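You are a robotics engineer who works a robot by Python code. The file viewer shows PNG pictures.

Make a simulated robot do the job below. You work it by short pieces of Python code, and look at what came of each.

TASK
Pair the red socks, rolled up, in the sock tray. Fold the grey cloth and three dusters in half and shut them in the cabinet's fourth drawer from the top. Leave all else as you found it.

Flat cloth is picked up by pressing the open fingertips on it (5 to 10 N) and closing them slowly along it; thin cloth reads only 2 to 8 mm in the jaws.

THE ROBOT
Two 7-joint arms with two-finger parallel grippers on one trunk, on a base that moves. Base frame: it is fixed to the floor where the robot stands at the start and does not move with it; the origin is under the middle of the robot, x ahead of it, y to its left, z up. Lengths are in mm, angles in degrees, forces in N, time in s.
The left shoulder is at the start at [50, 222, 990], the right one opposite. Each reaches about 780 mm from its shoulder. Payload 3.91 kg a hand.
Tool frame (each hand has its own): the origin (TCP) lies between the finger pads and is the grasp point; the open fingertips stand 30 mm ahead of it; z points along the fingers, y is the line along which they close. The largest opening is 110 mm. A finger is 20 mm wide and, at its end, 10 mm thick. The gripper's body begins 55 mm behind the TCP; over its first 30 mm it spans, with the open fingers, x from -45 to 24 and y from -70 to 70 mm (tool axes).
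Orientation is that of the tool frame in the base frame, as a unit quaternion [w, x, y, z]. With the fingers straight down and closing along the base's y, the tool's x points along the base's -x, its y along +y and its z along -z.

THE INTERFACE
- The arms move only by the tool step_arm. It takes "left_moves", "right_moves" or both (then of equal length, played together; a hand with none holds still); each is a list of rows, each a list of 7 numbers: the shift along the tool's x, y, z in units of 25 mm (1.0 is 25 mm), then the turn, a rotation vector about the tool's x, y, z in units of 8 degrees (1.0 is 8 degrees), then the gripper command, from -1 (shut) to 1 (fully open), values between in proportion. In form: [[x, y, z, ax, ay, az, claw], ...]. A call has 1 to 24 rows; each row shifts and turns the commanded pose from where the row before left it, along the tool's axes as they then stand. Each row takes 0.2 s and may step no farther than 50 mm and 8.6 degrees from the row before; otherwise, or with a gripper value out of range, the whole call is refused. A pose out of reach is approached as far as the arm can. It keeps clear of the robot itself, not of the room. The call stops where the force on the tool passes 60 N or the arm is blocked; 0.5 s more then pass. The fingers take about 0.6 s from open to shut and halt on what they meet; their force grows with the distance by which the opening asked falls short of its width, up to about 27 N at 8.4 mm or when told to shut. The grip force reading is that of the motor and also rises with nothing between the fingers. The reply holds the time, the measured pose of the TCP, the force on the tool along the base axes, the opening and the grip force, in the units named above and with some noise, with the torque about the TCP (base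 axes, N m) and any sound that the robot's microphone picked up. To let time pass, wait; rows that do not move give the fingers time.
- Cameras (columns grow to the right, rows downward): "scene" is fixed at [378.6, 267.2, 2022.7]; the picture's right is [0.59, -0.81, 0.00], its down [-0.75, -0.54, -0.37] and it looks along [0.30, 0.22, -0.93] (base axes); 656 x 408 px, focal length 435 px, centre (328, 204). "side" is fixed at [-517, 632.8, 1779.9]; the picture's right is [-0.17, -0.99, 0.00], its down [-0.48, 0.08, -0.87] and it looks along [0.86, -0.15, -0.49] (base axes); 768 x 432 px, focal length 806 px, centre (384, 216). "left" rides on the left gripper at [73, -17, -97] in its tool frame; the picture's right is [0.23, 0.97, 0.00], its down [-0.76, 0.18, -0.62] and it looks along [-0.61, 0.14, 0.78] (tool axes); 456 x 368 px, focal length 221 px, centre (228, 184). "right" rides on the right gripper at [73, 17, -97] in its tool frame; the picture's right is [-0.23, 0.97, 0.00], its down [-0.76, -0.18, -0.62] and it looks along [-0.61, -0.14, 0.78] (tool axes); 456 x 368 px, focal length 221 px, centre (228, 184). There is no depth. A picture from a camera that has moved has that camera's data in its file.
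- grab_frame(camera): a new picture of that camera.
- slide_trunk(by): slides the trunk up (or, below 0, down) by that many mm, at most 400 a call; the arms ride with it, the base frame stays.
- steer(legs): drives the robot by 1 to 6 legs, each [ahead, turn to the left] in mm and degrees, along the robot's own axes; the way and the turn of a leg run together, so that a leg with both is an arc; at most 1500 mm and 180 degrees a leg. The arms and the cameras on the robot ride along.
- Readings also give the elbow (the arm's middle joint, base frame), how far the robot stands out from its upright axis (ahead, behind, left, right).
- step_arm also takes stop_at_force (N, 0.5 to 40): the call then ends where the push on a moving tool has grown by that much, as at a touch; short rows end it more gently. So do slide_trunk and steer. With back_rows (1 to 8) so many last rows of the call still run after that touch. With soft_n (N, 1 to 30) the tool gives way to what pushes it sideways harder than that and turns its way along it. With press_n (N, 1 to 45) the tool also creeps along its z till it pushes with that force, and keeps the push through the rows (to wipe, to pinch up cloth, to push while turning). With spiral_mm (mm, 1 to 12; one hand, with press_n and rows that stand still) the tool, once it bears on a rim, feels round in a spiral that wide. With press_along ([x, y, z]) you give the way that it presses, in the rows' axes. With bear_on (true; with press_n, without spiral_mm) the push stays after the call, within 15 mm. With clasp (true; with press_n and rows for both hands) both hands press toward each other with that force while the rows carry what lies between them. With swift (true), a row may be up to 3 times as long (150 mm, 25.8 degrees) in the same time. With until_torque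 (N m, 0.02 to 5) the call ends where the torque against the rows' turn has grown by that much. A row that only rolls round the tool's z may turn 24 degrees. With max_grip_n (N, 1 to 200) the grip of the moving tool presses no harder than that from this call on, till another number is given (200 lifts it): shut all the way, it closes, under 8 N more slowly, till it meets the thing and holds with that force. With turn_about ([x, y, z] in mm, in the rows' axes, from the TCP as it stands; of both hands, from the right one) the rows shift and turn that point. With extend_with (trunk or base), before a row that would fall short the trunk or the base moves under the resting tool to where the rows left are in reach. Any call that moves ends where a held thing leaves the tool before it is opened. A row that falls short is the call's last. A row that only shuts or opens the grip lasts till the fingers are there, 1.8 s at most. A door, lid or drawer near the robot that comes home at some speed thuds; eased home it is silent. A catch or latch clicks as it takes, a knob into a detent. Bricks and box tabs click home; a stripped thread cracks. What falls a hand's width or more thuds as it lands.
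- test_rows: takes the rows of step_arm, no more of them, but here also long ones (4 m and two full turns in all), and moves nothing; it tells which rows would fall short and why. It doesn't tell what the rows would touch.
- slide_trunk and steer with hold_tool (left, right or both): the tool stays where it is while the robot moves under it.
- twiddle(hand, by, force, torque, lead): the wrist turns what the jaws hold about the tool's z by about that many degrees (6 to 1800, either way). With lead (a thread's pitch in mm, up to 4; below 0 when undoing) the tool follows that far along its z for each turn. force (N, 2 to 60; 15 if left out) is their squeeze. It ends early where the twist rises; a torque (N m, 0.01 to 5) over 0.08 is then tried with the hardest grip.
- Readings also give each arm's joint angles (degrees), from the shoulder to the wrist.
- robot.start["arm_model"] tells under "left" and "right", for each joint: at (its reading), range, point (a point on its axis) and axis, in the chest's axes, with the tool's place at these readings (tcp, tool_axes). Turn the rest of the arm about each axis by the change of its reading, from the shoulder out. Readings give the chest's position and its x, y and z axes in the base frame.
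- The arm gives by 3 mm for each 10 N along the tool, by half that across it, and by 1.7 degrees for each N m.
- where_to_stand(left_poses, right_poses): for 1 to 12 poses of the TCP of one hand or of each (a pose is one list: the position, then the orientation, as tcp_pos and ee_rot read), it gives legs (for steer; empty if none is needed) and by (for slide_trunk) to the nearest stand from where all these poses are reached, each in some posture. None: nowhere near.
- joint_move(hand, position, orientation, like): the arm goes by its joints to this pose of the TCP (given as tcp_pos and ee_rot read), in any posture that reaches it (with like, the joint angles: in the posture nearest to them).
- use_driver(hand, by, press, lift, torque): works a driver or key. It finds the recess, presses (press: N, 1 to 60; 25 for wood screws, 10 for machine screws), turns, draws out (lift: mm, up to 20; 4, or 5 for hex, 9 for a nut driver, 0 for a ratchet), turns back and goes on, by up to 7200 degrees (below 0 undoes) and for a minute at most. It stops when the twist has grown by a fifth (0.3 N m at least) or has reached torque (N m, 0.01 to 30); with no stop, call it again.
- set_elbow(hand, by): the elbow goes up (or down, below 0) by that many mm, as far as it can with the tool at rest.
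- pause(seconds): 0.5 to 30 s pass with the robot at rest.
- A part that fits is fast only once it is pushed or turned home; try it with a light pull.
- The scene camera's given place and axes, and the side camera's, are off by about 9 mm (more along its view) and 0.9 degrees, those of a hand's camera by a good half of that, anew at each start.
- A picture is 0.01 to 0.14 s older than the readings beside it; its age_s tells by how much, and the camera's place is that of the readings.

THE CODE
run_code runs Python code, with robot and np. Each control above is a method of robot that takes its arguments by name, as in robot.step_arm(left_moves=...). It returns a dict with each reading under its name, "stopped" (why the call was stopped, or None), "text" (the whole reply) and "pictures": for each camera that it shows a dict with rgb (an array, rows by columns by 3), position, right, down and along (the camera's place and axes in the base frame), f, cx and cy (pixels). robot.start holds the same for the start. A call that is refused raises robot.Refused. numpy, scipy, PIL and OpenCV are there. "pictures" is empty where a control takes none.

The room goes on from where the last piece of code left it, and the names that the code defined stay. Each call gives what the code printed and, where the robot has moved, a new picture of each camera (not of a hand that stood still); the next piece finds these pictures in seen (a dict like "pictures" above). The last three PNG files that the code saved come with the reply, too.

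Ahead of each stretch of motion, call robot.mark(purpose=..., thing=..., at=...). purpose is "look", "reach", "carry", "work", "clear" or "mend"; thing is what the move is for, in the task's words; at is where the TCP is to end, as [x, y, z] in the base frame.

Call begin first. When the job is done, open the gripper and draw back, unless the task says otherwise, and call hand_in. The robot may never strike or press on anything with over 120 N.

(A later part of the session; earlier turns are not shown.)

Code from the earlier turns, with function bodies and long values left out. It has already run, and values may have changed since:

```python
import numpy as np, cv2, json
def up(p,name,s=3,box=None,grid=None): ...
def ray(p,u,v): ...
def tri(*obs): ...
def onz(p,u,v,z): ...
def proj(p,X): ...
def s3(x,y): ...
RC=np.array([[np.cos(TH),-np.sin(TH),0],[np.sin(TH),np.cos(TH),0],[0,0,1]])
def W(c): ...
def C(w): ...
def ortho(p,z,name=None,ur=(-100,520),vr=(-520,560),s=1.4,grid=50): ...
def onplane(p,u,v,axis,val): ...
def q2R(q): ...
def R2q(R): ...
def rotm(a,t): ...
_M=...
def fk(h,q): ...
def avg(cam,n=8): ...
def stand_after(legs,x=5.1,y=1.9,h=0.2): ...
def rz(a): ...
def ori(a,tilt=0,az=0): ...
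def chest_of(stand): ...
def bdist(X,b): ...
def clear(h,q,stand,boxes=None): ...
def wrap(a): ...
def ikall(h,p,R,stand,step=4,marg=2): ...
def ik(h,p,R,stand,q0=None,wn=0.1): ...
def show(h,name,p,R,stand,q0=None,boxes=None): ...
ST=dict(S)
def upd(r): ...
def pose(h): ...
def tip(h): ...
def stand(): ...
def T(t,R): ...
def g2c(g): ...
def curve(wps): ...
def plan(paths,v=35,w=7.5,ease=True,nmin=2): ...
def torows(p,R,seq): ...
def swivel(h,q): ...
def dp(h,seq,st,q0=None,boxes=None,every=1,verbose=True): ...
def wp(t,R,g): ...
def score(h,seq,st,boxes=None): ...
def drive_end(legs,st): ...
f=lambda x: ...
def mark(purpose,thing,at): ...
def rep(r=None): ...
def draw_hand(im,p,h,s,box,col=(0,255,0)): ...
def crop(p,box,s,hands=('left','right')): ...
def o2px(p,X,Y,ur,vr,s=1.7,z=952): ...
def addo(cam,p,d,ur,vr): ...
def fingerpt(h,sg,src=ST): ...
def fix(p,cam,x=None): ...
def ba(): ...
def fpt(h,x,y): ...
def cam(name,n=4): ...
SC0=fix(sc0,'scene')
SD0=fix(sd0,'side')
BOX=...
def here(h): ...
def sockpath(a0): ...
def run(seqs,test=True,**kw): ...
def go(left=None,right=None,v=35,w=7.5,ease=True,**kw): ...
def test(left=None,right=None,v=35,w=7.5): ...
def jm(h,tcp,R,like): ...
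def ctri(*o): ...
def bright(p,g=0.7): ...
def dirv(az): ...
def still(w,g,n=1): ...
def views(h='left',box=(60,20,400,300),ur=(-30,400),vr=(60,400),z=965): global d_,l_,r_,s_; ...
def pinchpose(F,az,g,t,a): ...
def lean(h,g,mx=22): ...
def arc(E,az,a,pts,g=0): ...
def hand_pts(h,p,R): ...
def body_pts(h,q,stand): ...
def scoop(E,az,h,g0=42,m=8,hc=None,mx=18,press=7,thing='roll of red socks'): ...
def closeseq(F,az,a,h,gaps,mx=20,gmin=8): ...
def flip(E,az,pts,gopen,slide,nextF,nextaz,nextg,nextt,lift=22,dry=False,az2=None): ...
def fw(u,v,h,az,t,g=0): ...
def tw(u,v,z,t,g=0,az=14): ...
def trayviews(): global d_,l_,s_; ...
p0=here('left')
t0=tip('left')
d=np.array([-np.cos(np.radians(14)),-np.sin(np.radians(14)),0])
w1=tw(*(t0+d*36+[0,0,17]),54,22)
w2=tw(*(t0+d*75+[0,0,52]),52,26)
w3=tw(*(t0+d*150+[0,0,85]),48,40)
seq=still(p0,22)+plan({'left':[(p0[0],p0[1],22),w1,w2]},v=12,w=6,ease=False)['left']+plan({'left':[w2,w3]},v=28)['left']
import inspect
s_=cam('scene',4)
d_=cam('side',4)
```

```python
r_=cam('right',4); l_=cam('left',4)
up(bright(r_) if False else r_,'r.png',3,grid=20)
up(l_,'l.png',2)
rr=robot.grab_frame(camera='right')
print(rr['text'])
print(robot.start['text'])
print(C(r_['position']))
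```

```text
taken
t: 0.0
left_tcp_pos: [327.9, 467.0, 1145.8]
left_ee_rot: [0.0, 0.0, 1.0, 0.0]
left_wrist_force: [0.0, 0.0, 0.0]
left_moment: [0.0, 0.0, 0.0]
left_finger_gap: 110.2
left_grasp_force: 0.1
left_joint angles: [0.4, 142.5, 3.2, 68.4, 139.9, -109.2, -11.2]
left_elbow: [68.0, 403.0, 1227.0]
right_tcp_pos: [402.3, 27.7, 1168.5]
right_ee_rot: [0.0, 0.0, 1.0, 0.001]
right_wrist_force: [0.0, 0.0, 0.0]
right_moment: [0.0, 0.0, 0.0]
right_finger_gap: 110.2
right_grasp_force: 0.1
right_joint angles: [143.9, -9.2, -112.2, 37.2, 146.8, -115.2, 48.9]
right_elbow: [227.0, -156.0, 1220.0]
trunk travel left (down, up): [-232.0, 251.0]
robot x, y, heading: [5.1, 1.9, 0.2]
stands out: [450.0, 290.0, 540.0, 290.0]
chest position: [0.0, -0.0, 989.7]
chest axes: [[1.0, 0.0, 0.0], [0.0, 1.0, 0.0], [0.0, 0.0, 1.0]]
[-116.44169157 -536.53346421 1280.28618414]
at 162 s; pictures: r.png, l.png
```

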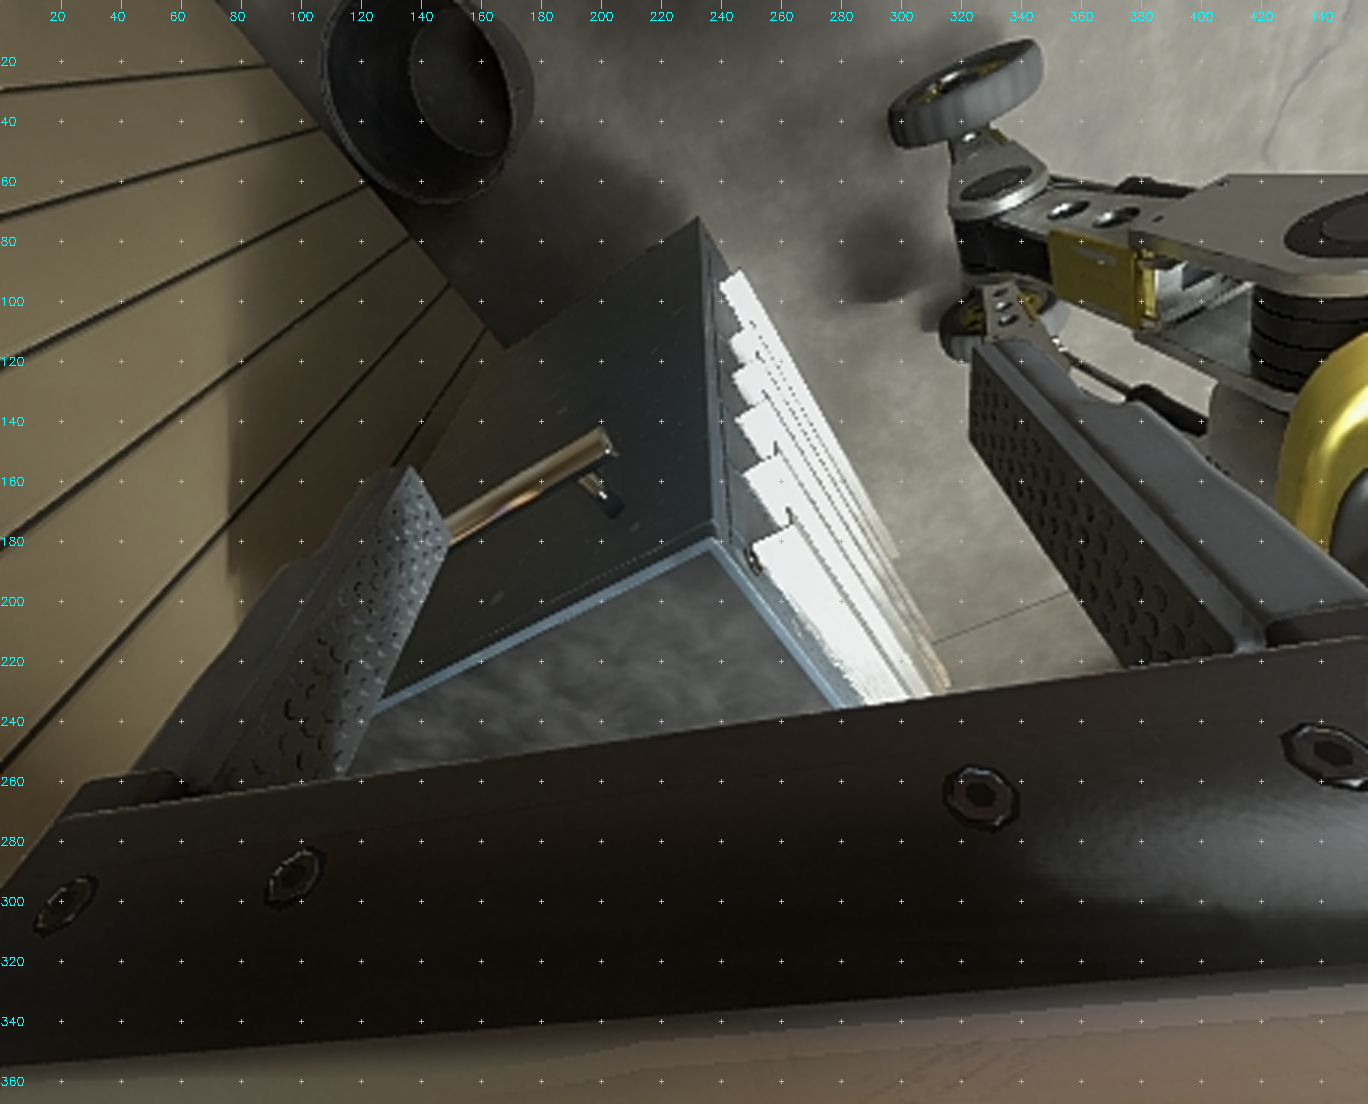

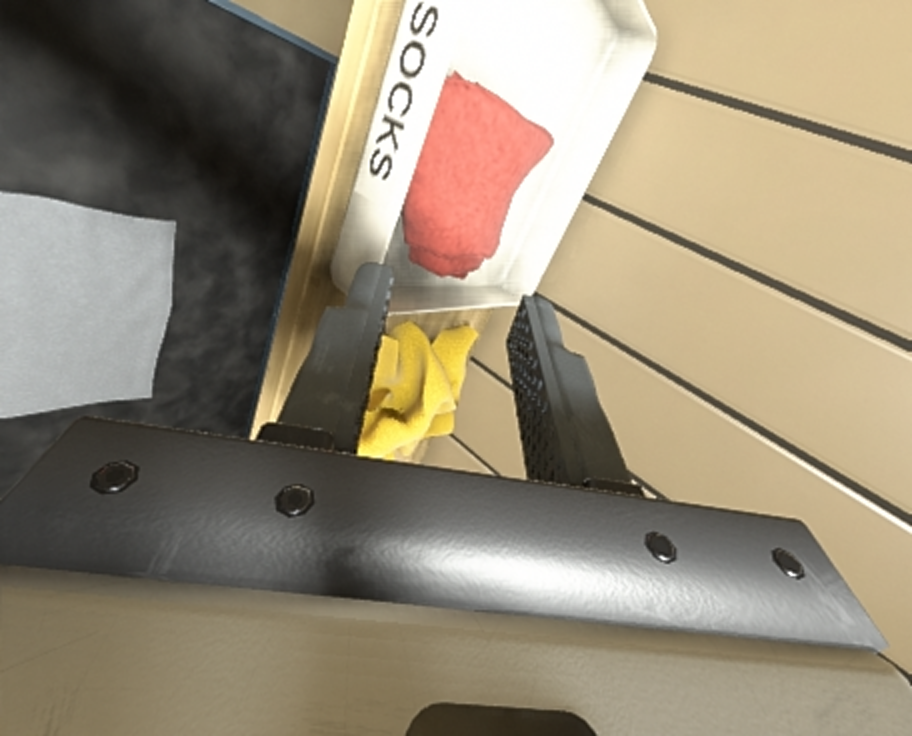

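```python
st=stand()
def torob(c):
    h=np.radians(st[2]); d=np.array(c[:2])-np.array(st[:2])
    return np.array([d[0]*np.cos(h)+d[1]*np.sin(h), -d[0]*np.sin(h)+d[1]*np.cos(h), c[2]])
def ray(p,px,py):
    d=np.array(p['along'])+np.array(p['right'])*(px-p['cx'])/p['f']+np.array(p['down'])*(py-p['cy'])/p['f']
    return d/np.linalg.norm(d)
def onrob(p,px,py,y):
    o=torob(C(p['position'])); e=torob(C(np.array(p['position'])+100*ray(p,px,py)))
    t=(y-o[1])/(e[1]-o[1]); return o+t*(e-o)
for z in (80,100,120):
    print('wheel',z,torob(C(onz(r_,319,28,z))).round(), torob(C(onz(r_,335,103,z))).round())
for y in (-150,-180,-210):
    print(y,'knee c',onrob(r_,331,61,y).round(),'knee front',onrob(r_,316,66,y).round(),'hip plate tip',onrob(r_,376,73,y).round(),'hip',onrob(r_,450,74,y).round())
print('yellow box', [onrob(r_,350,78,y).round() for y in (-120,-150,-180)], [onrob(r_,380,84,y).round() for y in (-120,-150,-180)])
up(r_,'r.png',8,box=(220,70,330,240),grid=10)
up(r_,'r2.png',7,box=(290,0,456,150),grid=10)
```

```text
Traceback (most recent call last):
  File "code70", line 12, in <module>
    print('wheel',z,torob(C(onz(r_,319,28,z))).round(), torob(C(onz(r_,335,103,z))).round())
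                            ~~~^^^^^^^^^^^^^
  File "code2", line 12, in onz
    o,d=ray(p,u,v);return o+d*(z-o[2])/d[2]
    ^^^
ValueError: too many values to unpack (expected 2)
at 162 s; pictures: none, as the robot has not moved
```

```python
def ray(p,px,py):
    d=np.array(p['along'])+np.array(p['right'])*(px-p['cx'])/p['f']+np.array(p['down'])*(py-p['cy'])/p['f']
    return np.array(p['position'],float), d/np.linalg.norm(d)
def onrob(p,px,py,y):
    o_,d_2=ray(p,px,py)
    o=torob(C(o_)); e=torob(C(o_+100*d_2))
    t=(y-o[1])/(e[1]-o[1]); return o+t*(e-o)
print(C(onz(s_,566/2,571/2,962)))
for z in (80,100,120):
    print('wheel',z,torob(C(onz(r_,319,28,z))).round(), torob(C(onz(r_,335,103,z))).round())
for y in (-150,-180,-210):
    print(y,'knee c',onrob(r_,331,61,y).round(),'knee front',onrob(r_,316,66,y).round(),'hip plate tip',onrob(r_,376,73,y).round(),'hip',onrob(r_,450,74,y).round())
print('yellow box', [onrob(r_,350,78,y).round() for y in (-120,-150,-180)], [onrob(r_,380,84,y).round() for y in (-120,-150,-180)])
up(r_,'r.png',7,box=(220,70,330,240),grid=10)
up(r_,'r2.png',7,box=(290,0,456,150),grid=10)
```

```text
[ 57.38725316 129.11071082 962.        ]
wheel 80 [ -28. -192.   80.] [-40. 179.  80.]
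wheel 100 [ -23. -195.  100.] [-35. 168. 100.]
wheel 120 [ -17. -199.  120.] [-29. 158. 120.]
-150 knee c [  50. -150.  433.] knee front [  94. -150.  413.] hip plate tip [  22. -150.  668.] hip [ -43. -150.  809.]
-180 knee c [  78. -180.  526.] knee front [ 117. -180.  508.] hip plate tip [  52. -180.  735.] hip [  -6. -180.  860.]
-210 knee c [ 105. -210.  618.] knee front [ 139. -210.  602.] hip plate tip [  83. -210.  802.] hip [  32. -210.  912.]
yellow box [array([  44., -120.,  559.]), array([  69., -150.,  630.]), array([  94., -180.,  701.])] [array([  16., -120.,  673.]), array([  44., -150.,  733.]), array([  72., -180.,  793.])]
at 162 s; pictures: r.png, r2.png
```

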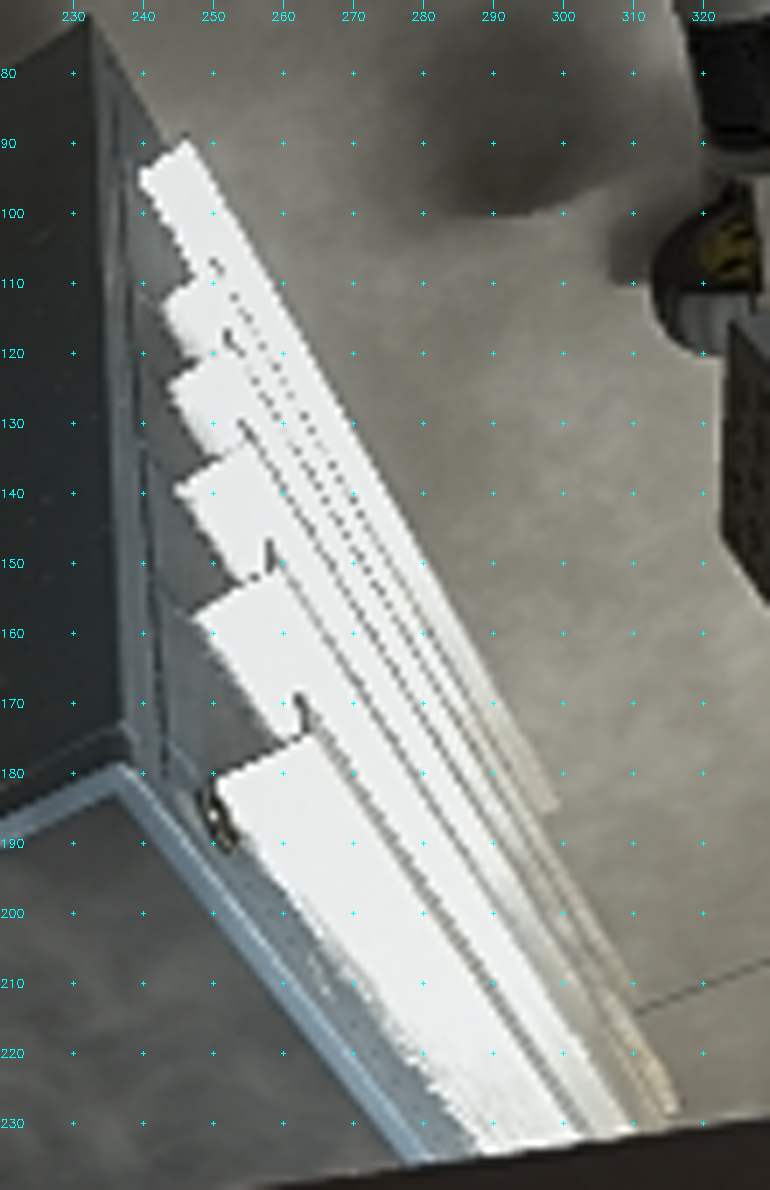

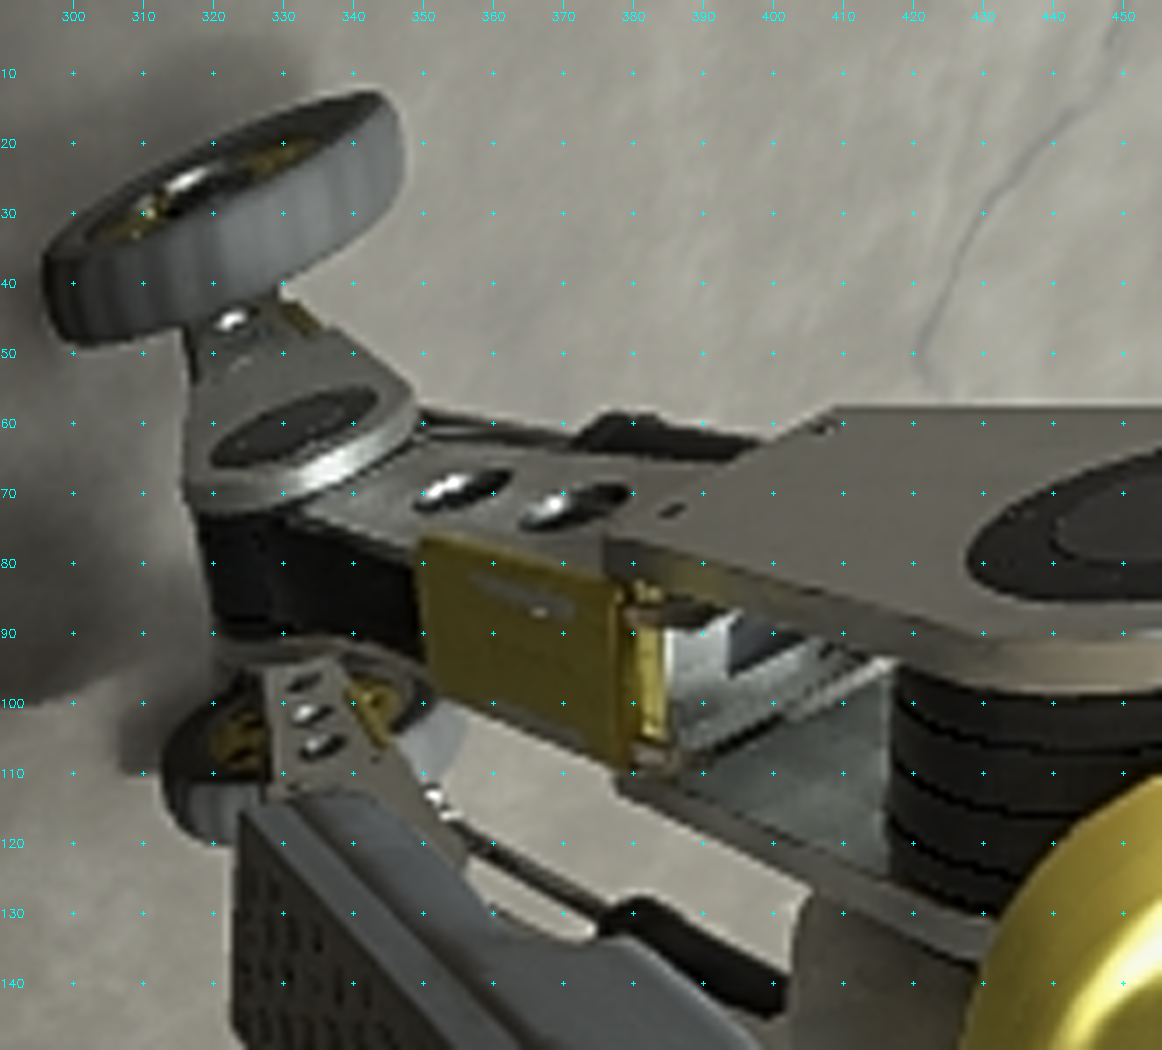

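```python
inner=[(250.5,180.5),(247,157.5),(244.5,139),(243.5,124.5),(242.5,112.5),(239.5,95)]
outer=[(263,174.5),(258.5,151),(255,133),(252,120),(250,108),(246,89.5)]
for i,o in zip(inner,outer):
    print(onplane(r_,*i,1,-280).round(), onplane(r_,*o,1,-280).round(), onplane(r_,*i,0,0).round())
up(s_,'s.png',7,box=(195,275,300,345),grid=10)
up(s_,'s2.png',7,box=(380,335,480,395),grid=10)
up(SD0,'d.png',4,box=(380,280,700,432),grid=20)
```

```text
[  -3. -280.  921.] [ -32. -280.  921.] [   0. -274.  912.]
[  -1. -280.  830.] [ -32. -280.  828.] [   0. -278.  826.]
[  -0. -280.  734.] [ -32. -280.  734.] [   0. -280.  734.]
[  -2. -280.  641.] [ -31. -280.  645.] [   0. -275.  628.]
[  -4. -280.  544.] [ -33. -280.  546.] [  -0. -271.  519.]
[  -0. -280.  345.] [ -32. -280.  330.] [   0. -280.  344.]
at 162 s; pictures: s.png, s2.png, d.png
```

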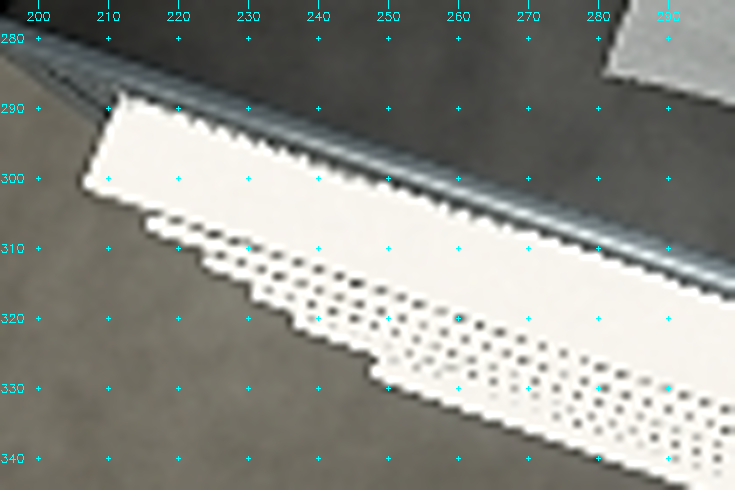

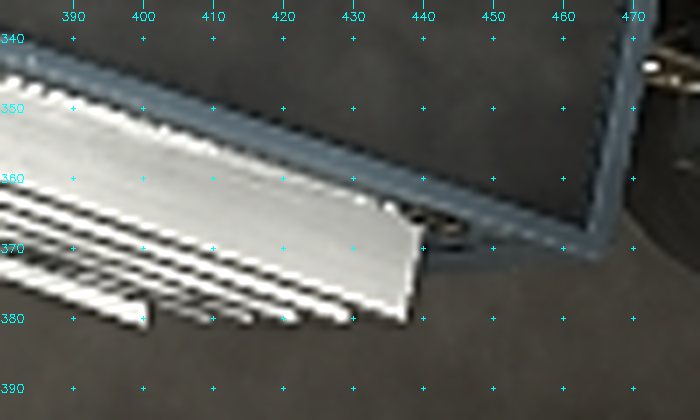

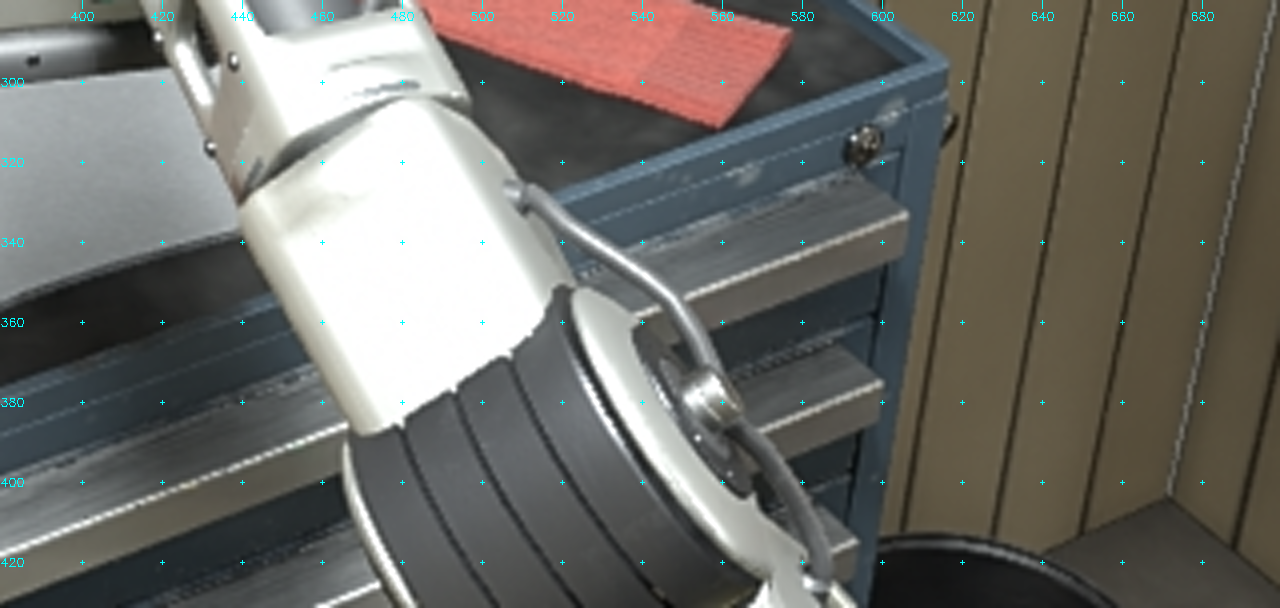

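```python
so=[(437.5,380),(429.5,380.5),(422.5,380.5),(416,380.5),(410,381),(400.5,381.3)]
sd=[(606.3,333),(600.3,375.3),(594.5,415)]
for k in range(6):
    print(k+1, ctri((s_,*so[k]),(r_,*outer[k])), ctri((s_,*so[k]),(r_,*outer[k]),(SD0,*sd[k])) if k<3 else '', ctri((s_,*so[k]),(SD0,*sd[k])) if k<3 else '')
sl=[(206.3,301.3),(215,307.3),(223,312.7),(230,317.3),(236,321.5),(247,328.5)]
for k in range(6):
    print(k+1,[onplane(s_,*sl[k],1,v).round() for v in (295,300)],[onplane(s_,*so[k],1,v).round() for v in (-280,-275)])
print('lip',onplane(SD0,606.3,333,1,-280).round(1),onplane(SD0,605,343.5,1,-280).round(1),onplane(SD0,600.3,375.3,1,-280).round(1),onplane(SD0,599,385,1,-280).round(1))
```

```text
1 (array([ -32., -281.,  922.]), [0.3, 0.3]) (array([ -32., -281.,  924.]), [1.1, 0.9, 1.0]) (array([ -33., -280.,  926.]), [0.2, 0.2])
2 (array([ -33., -281.,  831.]), [0.2, 0.2]) (array([ -33., -282.,  831.]), [0.4, 0.2, 0.3]) (array([ -33., -281.,  832.]), [0.2, 0.2])
3 (array([ -33., -282.,  737.]), [0.4, 0.4]) (array([ -33., -282.,  738.]), [0.7, 0.2, 0.6]) (array([ -33., -282.,  737.]), [0.6, 0.6])
4 (array([ -32., -281.,  646.]), [0.3, 0.3])  
5 (array([ -33., -280.,  546.]), [0.2, 0.2])  
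6 (array([ -33., -282.,  336.]), [0.3, 0.3])  
1 [array([-34., 295., 948.]), array([-32., 300., 933.])] [array([ -32., -280.,  924.]), array([ -34., -275.,  948.])]
2 [array([-34., 295., 862.]), array([-33., 300., 845.])] [array([ -33., -280.,  837.]), array([ -35., -275.,  862.])]
3 [array([-35., 295., 770.]), array([-33., 300., 752.])] [array([ -33., -280.,  747.]), array([ -35., -275.,  774.])]
4 [array([-35., 295., 679.]), array([-34., 300., 660.])] [array([ -32., -280.,  649.]), array([ -34., -275.,  679.])]
5 [array([-36., 295., 589.]), array([-34., 300., 568.])] [array([ -33., -280.,  547.]), array([ -35., -275.,  579.])]
6 [array([-35., 295., 394.]), array([-34., 300., 370.])] [array([ -34., -280.,  347.]), array([ -35., -275.,  383.])]
lip [ -32.9 -280.   926.4] [ -33.7 -280.   904.1] [ -34.4 -280.   833.5] [ -35.  -280.   811.5]
at 162 s; pictures: none, as the robot has not moved
```

```python
print(_M['left']['rng'].tolist(),_M['right']['rng'].tolist())
def lor(t,az,top=False): return ori(az-90 if top else az+90,t,az)
def wl(h,tipp,R,st):
    s=1 if h=='left' else -1;c,Rc=chest_of(st)
    return np.linalg.norm(Rc.T@(np.array(tipp)-220*R[:,2]-c)-np.array([50,222.2*s,0]))
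P={'yL':('left',(275,152)),'yR':('right',(256,32)),'oL':('left',(278,-38)),'oR':('right',(272,-183)),'pL':('left',(290,-238)),'pR':('right',(290,-368))}
for U,V in ((-450,0),(-450,60),(-450,-210),(-420,0),(-420,-210)):
    st=(U,V,0,1240)
    print('stand',U,V)
    for k,(h,(u,v)) in P.items():
        sh=V+(222 if h=='left' else -222); out=[]
        for t in (45,50,55,60):
            az=np.degrees(np.arctan2(v-sh,u-U-50))
            R=lor(t,az); out.append(round(wl(h,(u,v,1296),R,st)))
        print('  ',k,round(az),out)
```

```text
[[-66.0, 170.0], [-23.0, 147.0], [-147.0, 147.0], [2.0, 144.0], [-164.0, 164.0], [-115.0, 115.0], [-172.0, 172.0]] [[-66.0, 170.0], [-23.0, 147.0], [-147.0, 147.0], [2.0, 144.0], [-164.0, 164.0], [-115.0, 115.0], [-172.0, 172.0]]
stand -450 0
   yL -6 [564, 547, 531, 516]
   yR 21 [587, 570, 554, 539]
   oL -21 [609, 592, 576, 561]
   oR 3 [559, 542, 526, 510]
   pL -34 [706, 690, 674, 660]
   pR -12 [589, 572, 556, 541]
stand -450 60
   yL -11 [572, 555, 539, 524]
   yR 16 [569, 552, 536, 521]
   oL -25 [631, 614, 598, 583]
   oR -2 [558, 541, 525, 510]
   pL -37 [739, 723, 708, 694]
   pR -17 [603, 586, 570, 555]
stand -450 -210
   yL 12 [574, 557, 541, 526]
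   yR 35 [682, 665, 649, 635]
   oL -4 [565, 548, 532, 517]
   oR 20 [600, 583, 567, 552]
   pL -20 [616, 599, 583, 568]
   pR 5 [578, 560, 544, 529]
stand -420 0
   yL -6 [537, 519, 503, 487]
   yR 22 [561, 544, 528, 513]
   oL -22 [583, 565, 549, 534]
   oR 3 [532, 514, 498, 482]
   pL -35 [683, 666, 650, 636]
   pR -12 [562, 544, 528, 513]
stand -420 -210
   yL 12 [547, 530, 513, 498]
   yR 37 [659, 642, 626, 612]
   oL -4 [538, 520, 504, 488]
   oR 21 [574, 556, 540, 525]
   pL -21 [590, 572, 556, 541]
   pR 6 [550, 533, 516, 501]
at 162 s; pictures: none, as the robot has not moved
```

```python
for c in [(-200,0,565),(-200,140,565),(-200,280,565),(-200,-140,565),(-60,-140,565),(-60,-280,565),(-250,0,643)]:
    print(c,np.round(proj(s_,W(c))))
legs=[[-150,-19],[-150,26.5]]
e=drive_end(legs,stand());print(e)
BOXD={k:BOX[k] for k in ('shelf','top','wall')}
BOXD['handles']=([-34,-282,300],[0,302,926])
BOXD['blue']=([-1200,-1200,0],[-250,-480,900])
for zs in (1060,1030):
  st=(e[0],e[1],0,zs)
  for top in (0,1):
    for az in (0,20):
        for a in (az,az+180):
            if top: continue
            R=ori(a,90,az)
            print(zs,az,'cam dir',R[:,0].round(1))
            q=None
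            for u in (-80,-10,-260):
                q=show('right',str(u),T((u,-120,632),R),R,st,q,BOXD)
```

```text
(-200, 0, 565) [307. 407.]
(-200, 140, 565) [264. 391.]
(-200, 280, 565) [222. 376.]
(-200, -140, 565) [352. 423.]
(-60, -140, 565) [365. 375.]
(-60, -280, 565) [409. 390.]
(-250, 0, 643) [300. 427.]
[-6.46564618e+02  1.94622929e+00 -3.95561642e-02]
1060 0 cam dir [0. 1. 0.]
r -80 [13, 8, -40, 59, 71, 40, 42] e 0 elbow [-517, -248, 774] {}
r -10 [28, 1, -43, 34, 65, 41, 56] e 0 elbow [-443, -213, 805] {'handles': 61}
r -260 [-12, 20, -49, 86, 74, 55, 33] e 0 elbow [-641, -310, 779] {}
1060 0 cam dir [-0. -1. -0.]
r -80 [22, 15, -63, 59, -87, -52, 40] e 0 elbow [-480, -280, 792] {}
r -10 [33, 5, -62, 34, -95, -47, 54] e 0 elbow [-427, -227, 815] {'handles': 61}
r -260 [4, 28, -73, 86, -88, -71, 31] e 0 elbow [-572, -344, 790] {}
1060 20 cam dir [-0.3  0.9 -0. ]
r -80 [14, 17, -41, 59, 38, 29, 79] e 0 elbow [-511, -296, 785] {}
r -10 [30, 9, -43, 33, 27, 35, 94] e 0 elbow [-437, -252, 810] {'handles': 40}
r -260 [-14, 28, -42, 88, 50, 37, 58] e 0 elbow [-647, -350, 796] {}
1060 20 cam dir [ 0.3 -0.9 -0. ]
r -80 [14, 17, -41, 59, 38, 29, -101] e 0 elbow [-511, -296, 785] {}
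r -10 [30, 9, -43, 33, 27, 35, -86] e 0 elbow [-437, -252, 810] {'handles': 47}
r -260 [-14, 28, -42, 88, 50, 37, -122] e 0 elbow [-647, -350, 796] {}
1030 0 cam dir [0. 1. 0.]
r -80 [11, 11, -40, 69, 80, 38, 32] e 0 elbow [-526, -262, 743] {}
r -10 [24, 5, -39, 49, 72, 35, 43] e 0 elbow [-461, -232, 764] {'handles': 61}
r -260 [-13, 23, -49, 95, 79, 54, 26] e 0 elbow [-646, -322, 754] {}
1030 0 cam dir [-0. -1. -0.]
r -80 [22, 19, -63, 69, -80, -51, 32] e 0 elbow [-482, -300, 766] {}
r -10 [32, 11, -62, 49, -85, -45, 42] e 0 elbow [-434, -259, 783] {'handles': 61}
r -260 [4, 31, -74, 95, -85, -72, 25] e 0 elbow [-571, -358, 767] {'blue': 66}
1030 20 cam dir [-0.3  0.9 -0. ]
r -80 [12, 20, -40, 69, 47, 23, 70] e 0 elbow [-520, -311, 756] {}
r -10 [27, 15, -46, 49, 40, 27, 84] e 0 elbow [-451, -283, 777] {'handles': 40}
r -260 [-11, 35, -48, 97, 66, 39, 46] e 0 elbow [-633, -379, 780] {'blue': 45}
1030 20 cam dir [ 0.3 -0.9 -0. ]
r -80 [12, 20, -40, 69, 47, 23, -110] e 0 elbow [-520, -311, 756] {}
r -10 [27, 15, -46, 49, 40, 27, -96] e 0 elbow [-451, -283, 777] {'handles': 47}
r -260 [-11, 35, -48, 97, 66, 39, -134] e 0 elbow [-633, -379, 780] {'blue': 45}
at 162 s; pictures: none, as the robot has not moved
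```

```python
st=(-420,0,0,1240)
BOXD['drawer']=([-285,-297,556],[-232,317,648])
def cyc(h,top,vc,vs,half=115):
    s=1 if h=='left' else -1
    L=[((275,vs+s*62,1291),52,-s*22),((200,vs+s*half,1360),58,-s*22),((30,vs+s*half,1290),55,-s*30),((-90,(vs+vc)/2+s*half,1130),45,-s*40),((-190,vc+s*half,860),25,-s*45),((-60,vc+s*half,705),35,-s*40),((-180,vc+s*half,575),8,-s*30)]
    return [wp(t,lor(tl,az,top),30) for t,tl,az in L]
for h in('left','right'):
  for top in (False,True):
    print('==',h,'top',top)
    sq=plan({h:cyc(h,top,150 if h=='left' else 0,90)},v=50,w=9)[h]
    dp(h,sq,st,None,BOXD,every=4)
```

```text
== left top False
row 9 unreachable [ -91.  244. 1180.]
== left top True
row 9 unreachable [ -91.  244. 1180.]
== right top False
row 8 unreachable [ -67.  -63. 1221.]
== right top True
row 8 unreachable [ -67.  -63. 1221.]
at 162 s; pictures: none, as the robot has not moved
```

```python
def cyc(h,top,vc,vs,half=115):
    s=1 if h=='left' else -1
    L=[((275,vs+s*62,1291),52,-s*22),((190,vs+s*half,1350),52,-s*22),((30,vs+s*half,1260),30,-s*35),((-80,(vs+vc)/2+s*half,1080),15,-s*60),((-190,vc+s*half,860),12,-s*70),((-60,vc+s*half,705),30,-s*45),((-180,vc+s*half,575),8,-s*30)]
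    return [wp(t,lor(tl,az,top),30) for t,tl,az in L]
for U in (-420,):
 st=(U,0,0,1240)
 for h in('left','right'):
  for top in (False,True):
    print('==',h,'top',top)
    sq=plan({h:cyc(h,top,10,90)},v=50,w=9)[h]
    dp(h,sq,st,None,BOXD,every=3)
```

```text
== left top False
row 12 unreachable [-144.  149. 1011.]
== left top True
row 12 unreachable [-144.  149. 1011.]
== right top False
row 13 unreachable [-169. -101.  969.]
== right top True
row 13 unreachable [-169. -101.  969.]
at 162 s; pictures: none, as the robot has not moved
```

```python
def cyc(h,top,vc,vs,half=115):
    s=1 if h=='left' else -1
    L=[((275-130,vs+s*62,1291),52,-s*22),((70,vs+s*half,1350),52,-s*22),((-70,vs+s*half,1240),40,-s*30),((-150,(vs+vc)/2+s*half,1050),25,-s*35),((-190,vc+s*half,860),20,-s*40),((-60,vc+s*half,705),35,-s*35),((-180,vc+s*half,575),8,-s*30)]
    return [wp(t,lor(tl,az,top),30) for t,tl,az in L]
for U in (-550,):
 st=(U,0,0,1240)
 for h in('left','right'):
  for top in (False,True):
    print('==',h,'top',top)
    sq=plan({h:cyc(h,top,10,90)},v=50,w=9)[h]
    dp(h,sq,st,None,BOXD,every=3)
```

```text
== left top False
0 [108, 176, 1330] [94, 27, -50, 66, 64, -78, 10] sw 54 {}
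3 [-8, 214, 1344] [92, 44, -45, 94, 74, -90, 19] sw 55 {}
6 [-104, 212, 1234] [75, 57, -40, 118, 84, -93, 24] sw 61 {}
9 [-154, 178, 1101] [64, 59, -53, 131, 75, -87, 31] sw 72 {}
12 [-189, 142, 963] [42, 52, -60, 131, 52, -82, 30] sw 69 {}
15 [-163, 133, 830] [29, 44, -65, 111, 35, -61, 23] sw 67 {}
18 [-75, 135, 720] [31, 31, -69, 72, 36, -30, 15] sw 69 {'top': 28, 'handles': -3}
21 [-166, 128, 616] [26, 18, -71, 56, 34, -43, 16] sw 60 {'drawer': 17}
22 [-184, 127, 605] [25, 16, -71, 54, 34, -45, 17] sw 58 {'drawer': 8}
max joint step 14.0 min clear {'shelf': (150, 0), 'top': (28, 18), 'wall': (350, 0), 'handles': (-3, 18), 'blue': (531, 22), 'drawer': (8, 22)}
== left top True
0 [108, 176, 1330] [94, 27, -50, 66, -116, 78, 10] sw 54 {}
3 [-8, 214, 1344] [92, 44, -45, 94, -106, 90, 19] sw 55 {}
6 [-104, 212, 1234] [75, 57, -40, 118, -96, 93, 24] sw 61 {}
9 [-154, 178, 1101] [64, 59, -53, 131, -105, 87, 31] sw 72 {}
12 [-189, 142, 963] [42, 52, -60, 131, -128, 82, 30] sw 69 {}
15 [-163, 133, 830] [29, 44, -65, 111, -145, 61, 23] sw 67 {}
18 [-75, 135, 720] [31, 31, -69, 72, -144, 30, 15] sw 69 {'top': 37, 'handles': 5}
21 [-166, 128, 616] [26, 18, -71, 56, -146, 43, 16] sw 60 {'drawer': 12}
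22 [-184, 127, 605] [25, 16, -71, 54, -146, 45, 17] sw 58 {'drawer': 5}
max joint step 14.0 min clear {'shelf': (150, 0), 'top': (37, 18), 'wall': (362, 0), 'handles': (5, 18), 'blue': (540, 22), 'drawer': (5, 22)}
== right top False
0 [108, 4, 1330] [106, 7, -73, 54, 69, -67, 27] sw 80 {}
3 [-8, -34, 1344] [107, 24, -69, 89, 73, -82, 42] sw 81 {}
6 [-104, -37, 1235] [98, 32, -70, 114, 78, -86, 51] sw 82 {}
9 [-154, -67, 1101] [82, 39, -75, 127, 71, -86, 51] sw 80 {}
12 [-189, -100, 962] [60, 46, -80, 129, 52, -77, 43] sw 77 {}
15 [-162, -113, 829] [43, 44, -82, 110, 36, -57, 34] sw 76 {}
18 [-75, -115, 719] [38, 30, -83, 72, 31, -27, 30] sw 78 {'top': 28, 'handles': -3}
21 [-166, -108, 616] [31, 16, -83, 54, 38, -40, 25] sw 69 {'drawer': 16}
22 [-184, -107, 605] [30, 15, -83, 52, 39, -43, 24] sw 67 {'drawer': 8}
max joint step 14.0 min clear {'shelf': (150, 0), 'top': (28, 18), 'wall': (350, 0), 'handles': (-3, 18), 'blue': (125, 17), 'drawer': (8, 22)}
== right top True
0 [108, 4, 1330] [106, 7, -73, 54, 69, -67, -153] sw 80 {}
3 [-8, -34, 1344] [107, 24, -69, 89, 73, -82, -138] sw 81 {}
6 [-104, -37, 1235] [98, 32, -70, 114, 78, -86, -129] sw 82 {}
9 [-154, -67, 1101] [82, 39, -75, 127, 71, -86, -129] sw 80 {}
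12 [-189, -100, 962] [60, 46, -80, 129, 52, -77, -137] sw 77 {}
15 [-162, -113, 829] [43, 44, -82, 110, 36, -57, -146] sw 76 {}
18 [-75, -115, 719] [38, 30, -83, 72, 31, -27, -150] sw 78 {'top': 38, 'handles': 6}
21 [-166, -108, 616] [31, 16, -83, 54, 38, -40, -155] sw 69 {'drawer': 12}
22 [-184, -107, 605] [30, 15, -83, 52, 39, -43, -156] sw 67 {'drawer': 5}
max joint step 14.0 min clear {'shelf': (150, 0), 'top': (38, 18), 'wall': (362, 0), 'handles': (6, 18), 'blue': (125, 17), 'drawer': (5, 22)}
at 162 s; pictures: none, as the robot has not moved
```

```python
up(SC0,'a.png',2)
names=[k for k,v in globals().items() if isinstance(v,dict) and 'rgb' in v]
for k in names:
    p=globals()[k]; print(k,p['rgb'].shape,C(p['position']).round().tolist(),(RC.T@np.array(p['along'])).round(2).tolist())
up(robot.start['pictures']['right'],'b.png',2)
```

```text
sc (408, 656, 3) [-114.0, -46.0, 2023.0] [0.36, 0.11, -0.93]
lc (368, 456, 3) [-175.0, 166.0, 1243.0] [0.62, -0.05, -0.78]
rc (368, 456, 3) [-231.0, -242.0, 1266.0] [0.53, -0.32, -0.78]
sc0 (408, 656, 3) [-114.0, -46.0, 2023.0] [0.36, 0.11, -0.93]
sd0 (432, 768, 3) [-850.0, 582.0, 1780.0] [0.77, -0.41, -0.49]
rc0 (368, 456, 3) [-231.0, -242.0, 1266.0] [0.53, -0.32, -0.78]
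lc0 (368, 456, 3) [-175.0, 166.0, 1243.0] [0.62, -0.05, -0.78]
rc1 (368, 456, 3) [-26.0, -76.0, 1466.0] [0.58, -0.22, -0.78]
lc1 (368, 456, 3) [-48.0, 337.0, 1443.0] [0.62, 0.06, -0.78]
sc1 (408, 656, 3) [-114.0, -46.0, 2023.0] [0.36, 0.11, -0.93]
sd1 (432, 768, 3) [-850.0, 582.0, 1780.0] [0.77, -0.41, -0.49]
SC0 (408, 656, 3) [-114.0, -48.0, 2009.0] [0.36, 0.12, -0.92]
SD0 (432, 768, 3) [-847.0, 580.0, 1783.0] [0.77, -0.41, -0.49]
rc2 (368, 456, 3) [-117.0, -537.0, 1236.0] [0.34, 0.52, -0.78]
s_ (408, 656, 3) [-114.0, -48.0, 2009.0] [0.36, 0.12, -0.92]
d_ (432, 768, 3) [-847.0, 580.0, 1783.0] [0.77, -0.41, -0.49]
l_ (368, 456, 3) [60.0, 322.0, 1487.0] [0.8, -0.43, -0.42]
r_ (368, 456, 3) [-116.0, -537.0, 1280.0] [0.34, 0.52, -0.78]
at 162 s; pictures: a.png, b.png
```

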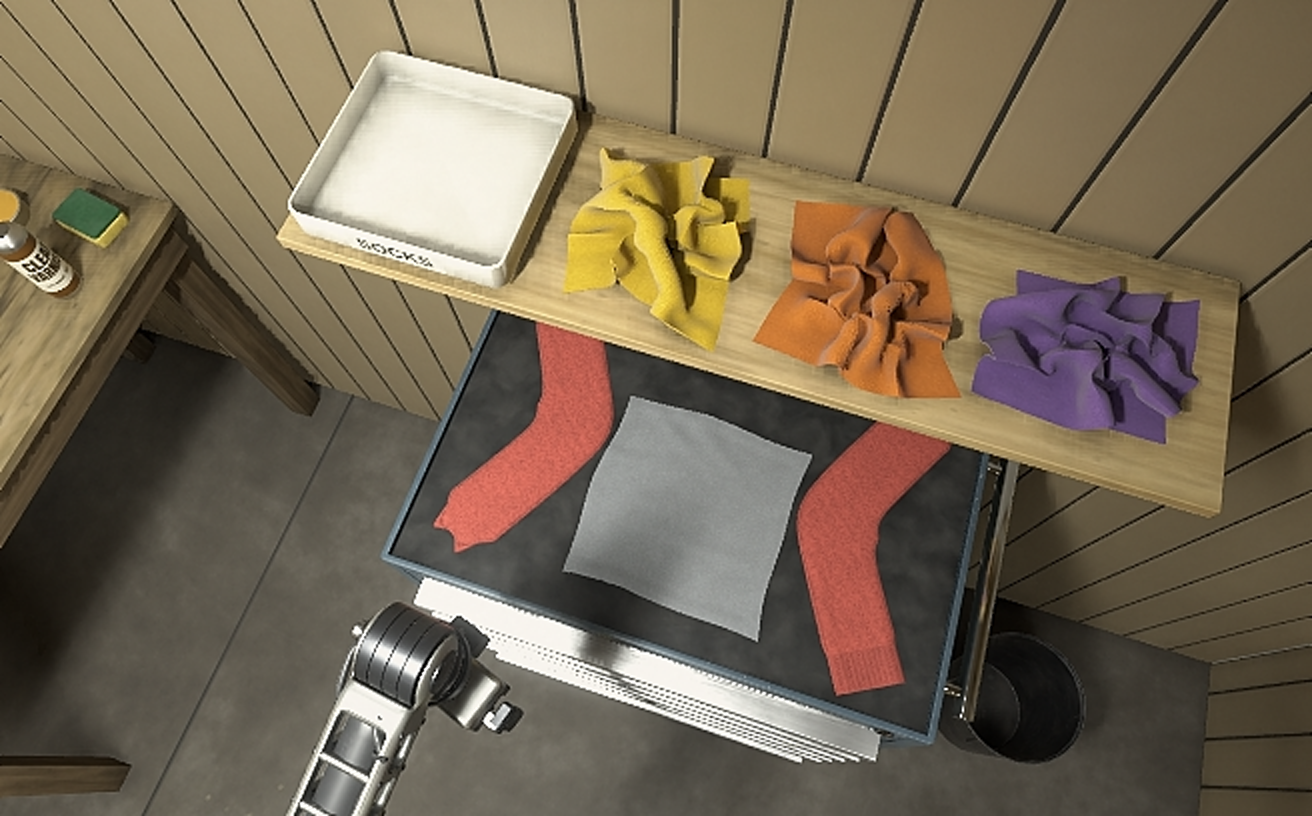

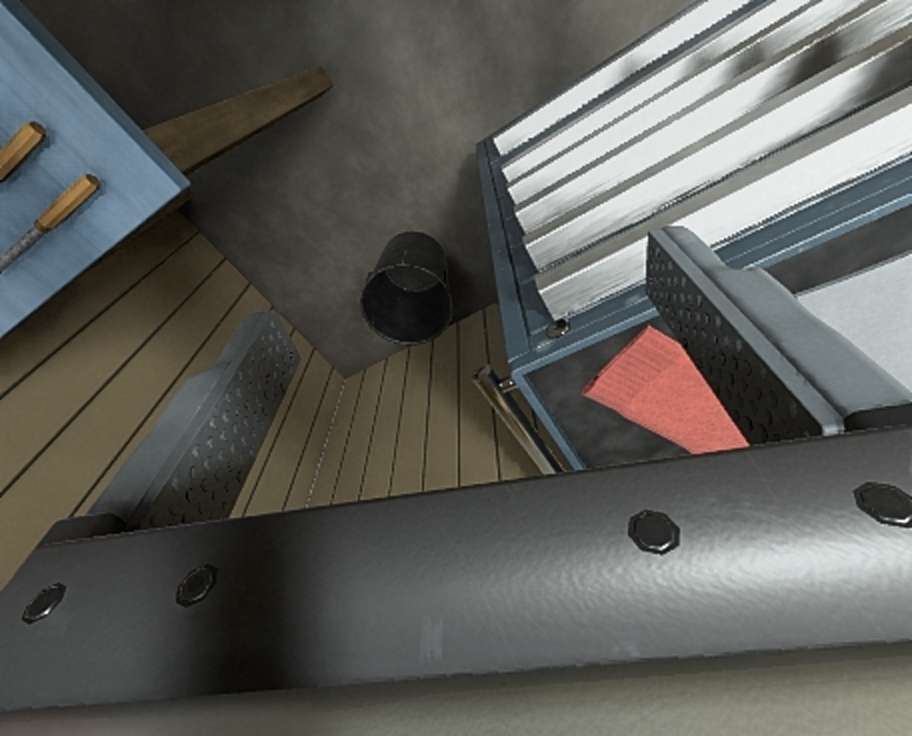

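```python
p=robot.start['pictures']['right']
print('foot',C(onz(p,160,39,0)).round(),[ (C(onz(p,92,92,z)).round().tolist(),C(onz(p,5,0,z)).round().tolist()) for z in (700,750,800,900)])
legs=[[-150,-19],[-150,26.5]]
mark('reach','fourth drawer',(-10,-170,632))
r=robot.steer(legs=legs);rep(r);print(r['stands out'] if 'stands out' in r else '')
```

```text
foot [-300. -580.    0.] [([-267.0, -611.0, 700.0], [-469.0, -609.0, 700.0]), ([-263.0, -578.0, 750.0], [-448.0, -577.0, 750.0]), ([-260.0, -546.0, 800.0], [-427.0, -544.0, 800.0]), ([-254.0, -481.0, 900.0], [-385.0, -480.0, 900.0])]
stopped: None | t 165.3 | sound None
l tip [-155.8, 422.4, 1414.3] z [0.69, 0.27, -0.67] y [0.62, 0.24, 0.74] F [-0.2, -0.7, 2.8] gap 40.8 0.0 q [125, 58, -70, 86, 68, -107, -53] el [-457, 468, 1338]
r tip [-315.5, -362.3, 1164.3] z [0.0, -0.0, -1.0] y [-0.98, 0.22, -0.0] F [-1.5, -0.6, 0.8] gap 110.2 0.1 q [141, 80, -115, 115, 109, -109, -41] el [-544, -509, 1285]
stand [-644.9, 2.2, -0.1, 1234.6]
[510.0, 290.0, 530.0, 580.0]
at 165 s; pictures: scene, right, left, side
```

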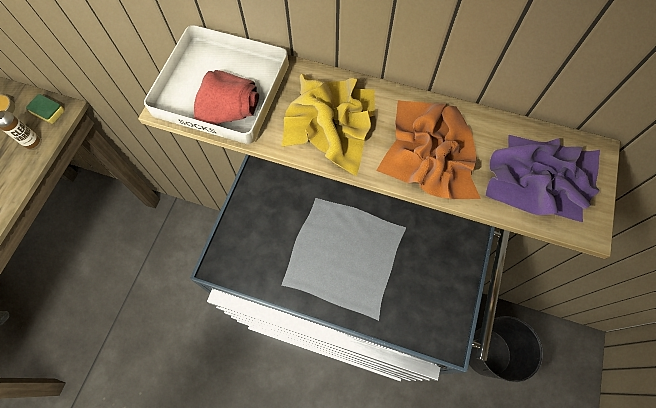

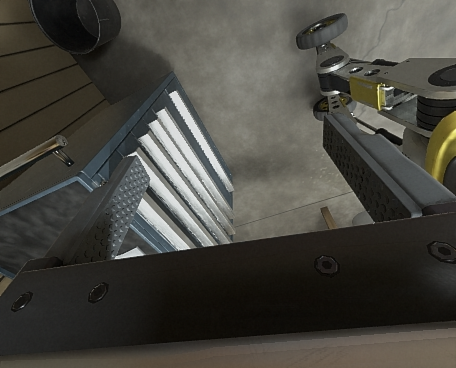

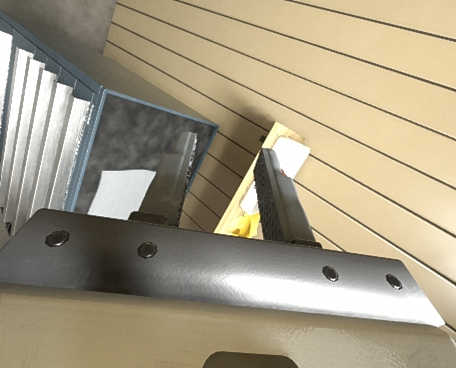

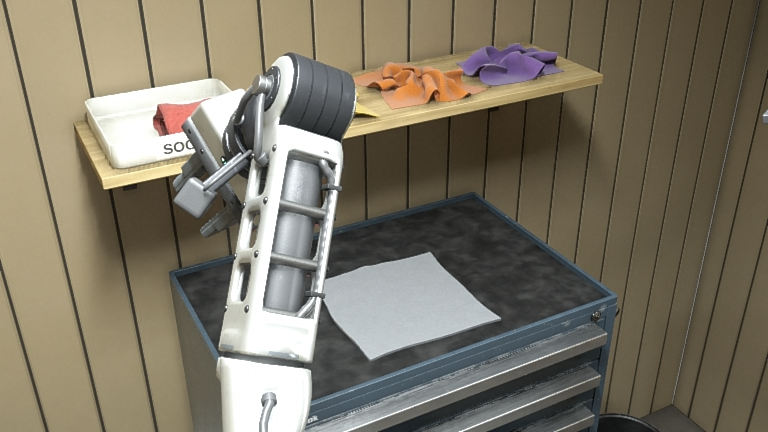

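```python
BOXD['blue']=([-1200,-1200,0],[-250,-540,820])
BX={k:BOXD[k] for k in BOXD if k!='drawer'}
st=stand();Rh=ori(15,90,15)
q0=np.array(ST['right_joint angles'])
q1=show('right','pre',T((-75,-165,822),Rh),Rh,st,np.array([20,15,-50,60,60,35,60]),BX)
def jpath(h,q0,q1,st,boxes,n=11):
    c,Rc=chest_of(st)
    for s in np.linspace(0,1,n):
        q=q0+(q1-q0)*s;x,R,P,A=fk(h,q);R=Rc@R
        print(round(s,1),(c+Rc@x+30*R[:,2]).round().astype(int).tolist(),R[:,2].round(1).tolist(),'el',(c+Rc@P[3]).round().astype(int).tolist(),{k:v for k,v in clear(h,q,st,boxes).items() if v<80})
jpath('right',q0,q1,st,BX)
sq=plan({'right':[here('right'),wp((-200,-240,960),ori(70,35,15),70),wp((-75,-165,822),Rh,56)]},v=40,w=8)
dp('right',sq['right'],st,q0,BX,every=2)
print(robot.test_rows(right_moves=torows(*pose('right'),sq['right'][:24]))['text'])
```

```text
r pre [16, 25, -47, 65, 60, 31, 65] e 0 elbow [-508, -332, 972] {}
0.0 [-315, -362, 1164] [0.0, -0.0, -1.0] el [-544, -509, 1285] {}
0.1 [-245, -337, 1150] [0.2, 0.1, -1.0] el [-513, -501, 1292] {}
0.2 [-177, -303, 1132] [0.3, 0.2, -0.9] el [-480, -490, 1287] {}
0.3 [-116, -262, 1109] [0.4, 0.3, -0.9] el [-447, -477, 1268] {}
0.4 [-66, -218, 1083] [0.5, 0.4, -0.8] el [-420, -461, 1238] {}
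0.5 [-29, -176, 1054] [0.6, 0.5, -0.6] el [-401, -443, 1198] {}
0.6 [-5, -144, 1021] [0.7, 0.6, -0.5] el [-395, -424, 1150] {'top': 71}
0.7 [5, -126, 982] [0.8, 0.6, -0.3] el [-402, -403, 1100] {'top': 33, 'handles': 29}
0.8 [0, -124, 937] [0.8, 0.5, -0.2] el [-424, -380, 1050] {'top': 35, 'handles': 3}
0.9 [-26, -139, 882] [0.9, 0.4, -0.1] el [-460, -357, 1007] {'top': 78, 'handles': 46}
1.0 [-75, -165, 822] [1.0, 0.3, 0.0] el [-508, -332, 972] {}
0 [-313, -358, 1187] [128, 81, -102, 117, 107, -109, -35] sw 80 {}
2 [-304, -342, 1162] [115, 82, -92, 120, 104, -102, -18] sw 81 {}
4 [-293, -326, 1136] [95, 83, -77, 124, 99, -95, -1] sw 81 {}
6 [-281, -310, 1107] [73, 83, -59, 127, 92, -88, 16] sw 82 {}
8 [-266, -292, 1076] [56, 81, -49, 130, 82, -80, 34] sw 82 {}
10 [-248, -273, 1041] [47, 77, -48, 131, 69, -72, 53] sw 83 {}
12 [-225, -251, 999] [23, 64, -31, 129, 49, -73, 66] sw 71 {}
14 [-196, -228, 951] [12, 50, -27, 123, 32, -66, 74] sw 58 {}
16 [-172, -211, 913] [3, 37, -21, 115, 22, -51, 76] sw 46 {}
18 [-150, -198, 883] [-2, 26, -16, 105, 20, -32, 74] sw 34 {}
20 [-129, -186, 855] [-1, 18, -16, 91, 32, -10, 64] sw 27 {}
22 [-109, -175, 828] [8, 20, -30, 71, 40, 19, 72] sw 37 {}
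23 [-104, -173, 822] [10, 18, -32, 65, 36, 24, 78] sw 36 {}
max joint step 15.0 min clear {'shelf': (451, 3), 'top': (143, 23), 'wall': (615, 23), 'handles': (111, 23), 'blue': (172, 16)}
every row is in reach
at 165 s; pictures: scene, side
```

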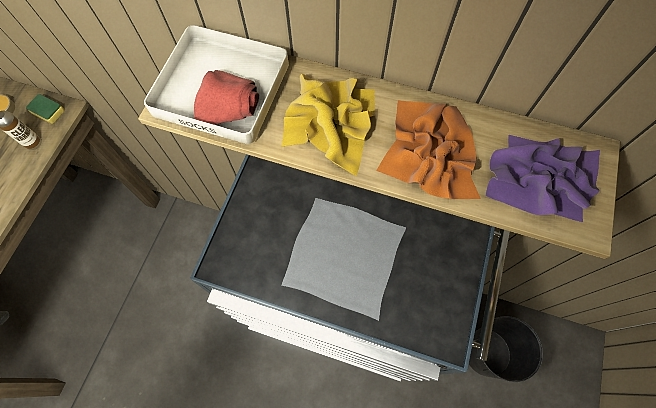

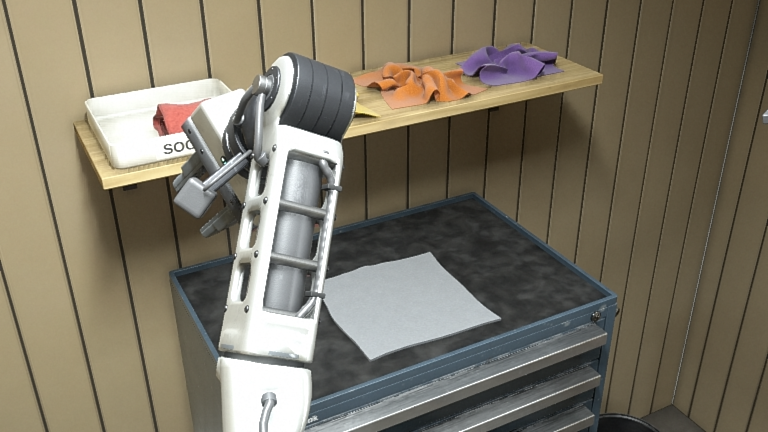

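```python
mark('reach','fourth drawer',(-40,-165,632))
sq=plan({'right':[here('right'),wp((-190,-240,970),ori(70,38,15),70),wp((-75,-165,822),Rh,56)]},v=42,w=8.3)
print(len(sq['right']))
r=run(sq)
if r and not r['stopped']:
    print(clear('right',np.array(ST['right_joint angles']),stand(),BX))
```

```text
23
stopped: None | t 171.0 | sound None
["right joints allow a turn about the tool's z of: [100.0, 0.0]"]
l tip [-156.1, 422.7, 1414.2] z [0.69, 0.27, -0.67] y [0.62, 0.24, 0.74] F [-0.3, 0.5, 2.5] gap 40.8 0.0 q [125, 58, -70, 86, 68, -107, -53] el [-458, 468, 1338]
r tip [-74.6, -164.3, 822.3] z [0.97, 0.26, 0.0] y [-0.0, 0.0, 1.0] F [2.1, 0.9, -1.7] gap 57.1 0.1 q [5, -4, 6, 65, -50, 28, 132] el [-550, -202, 940]
stand [-645.1, 2.3, -0.1, 1234.5]
{'shelf': 529, 'top': 143, 'wall': 615, 'handles': 111, 'blue': 279}
at 171 s; pictures: scene, right, side
```

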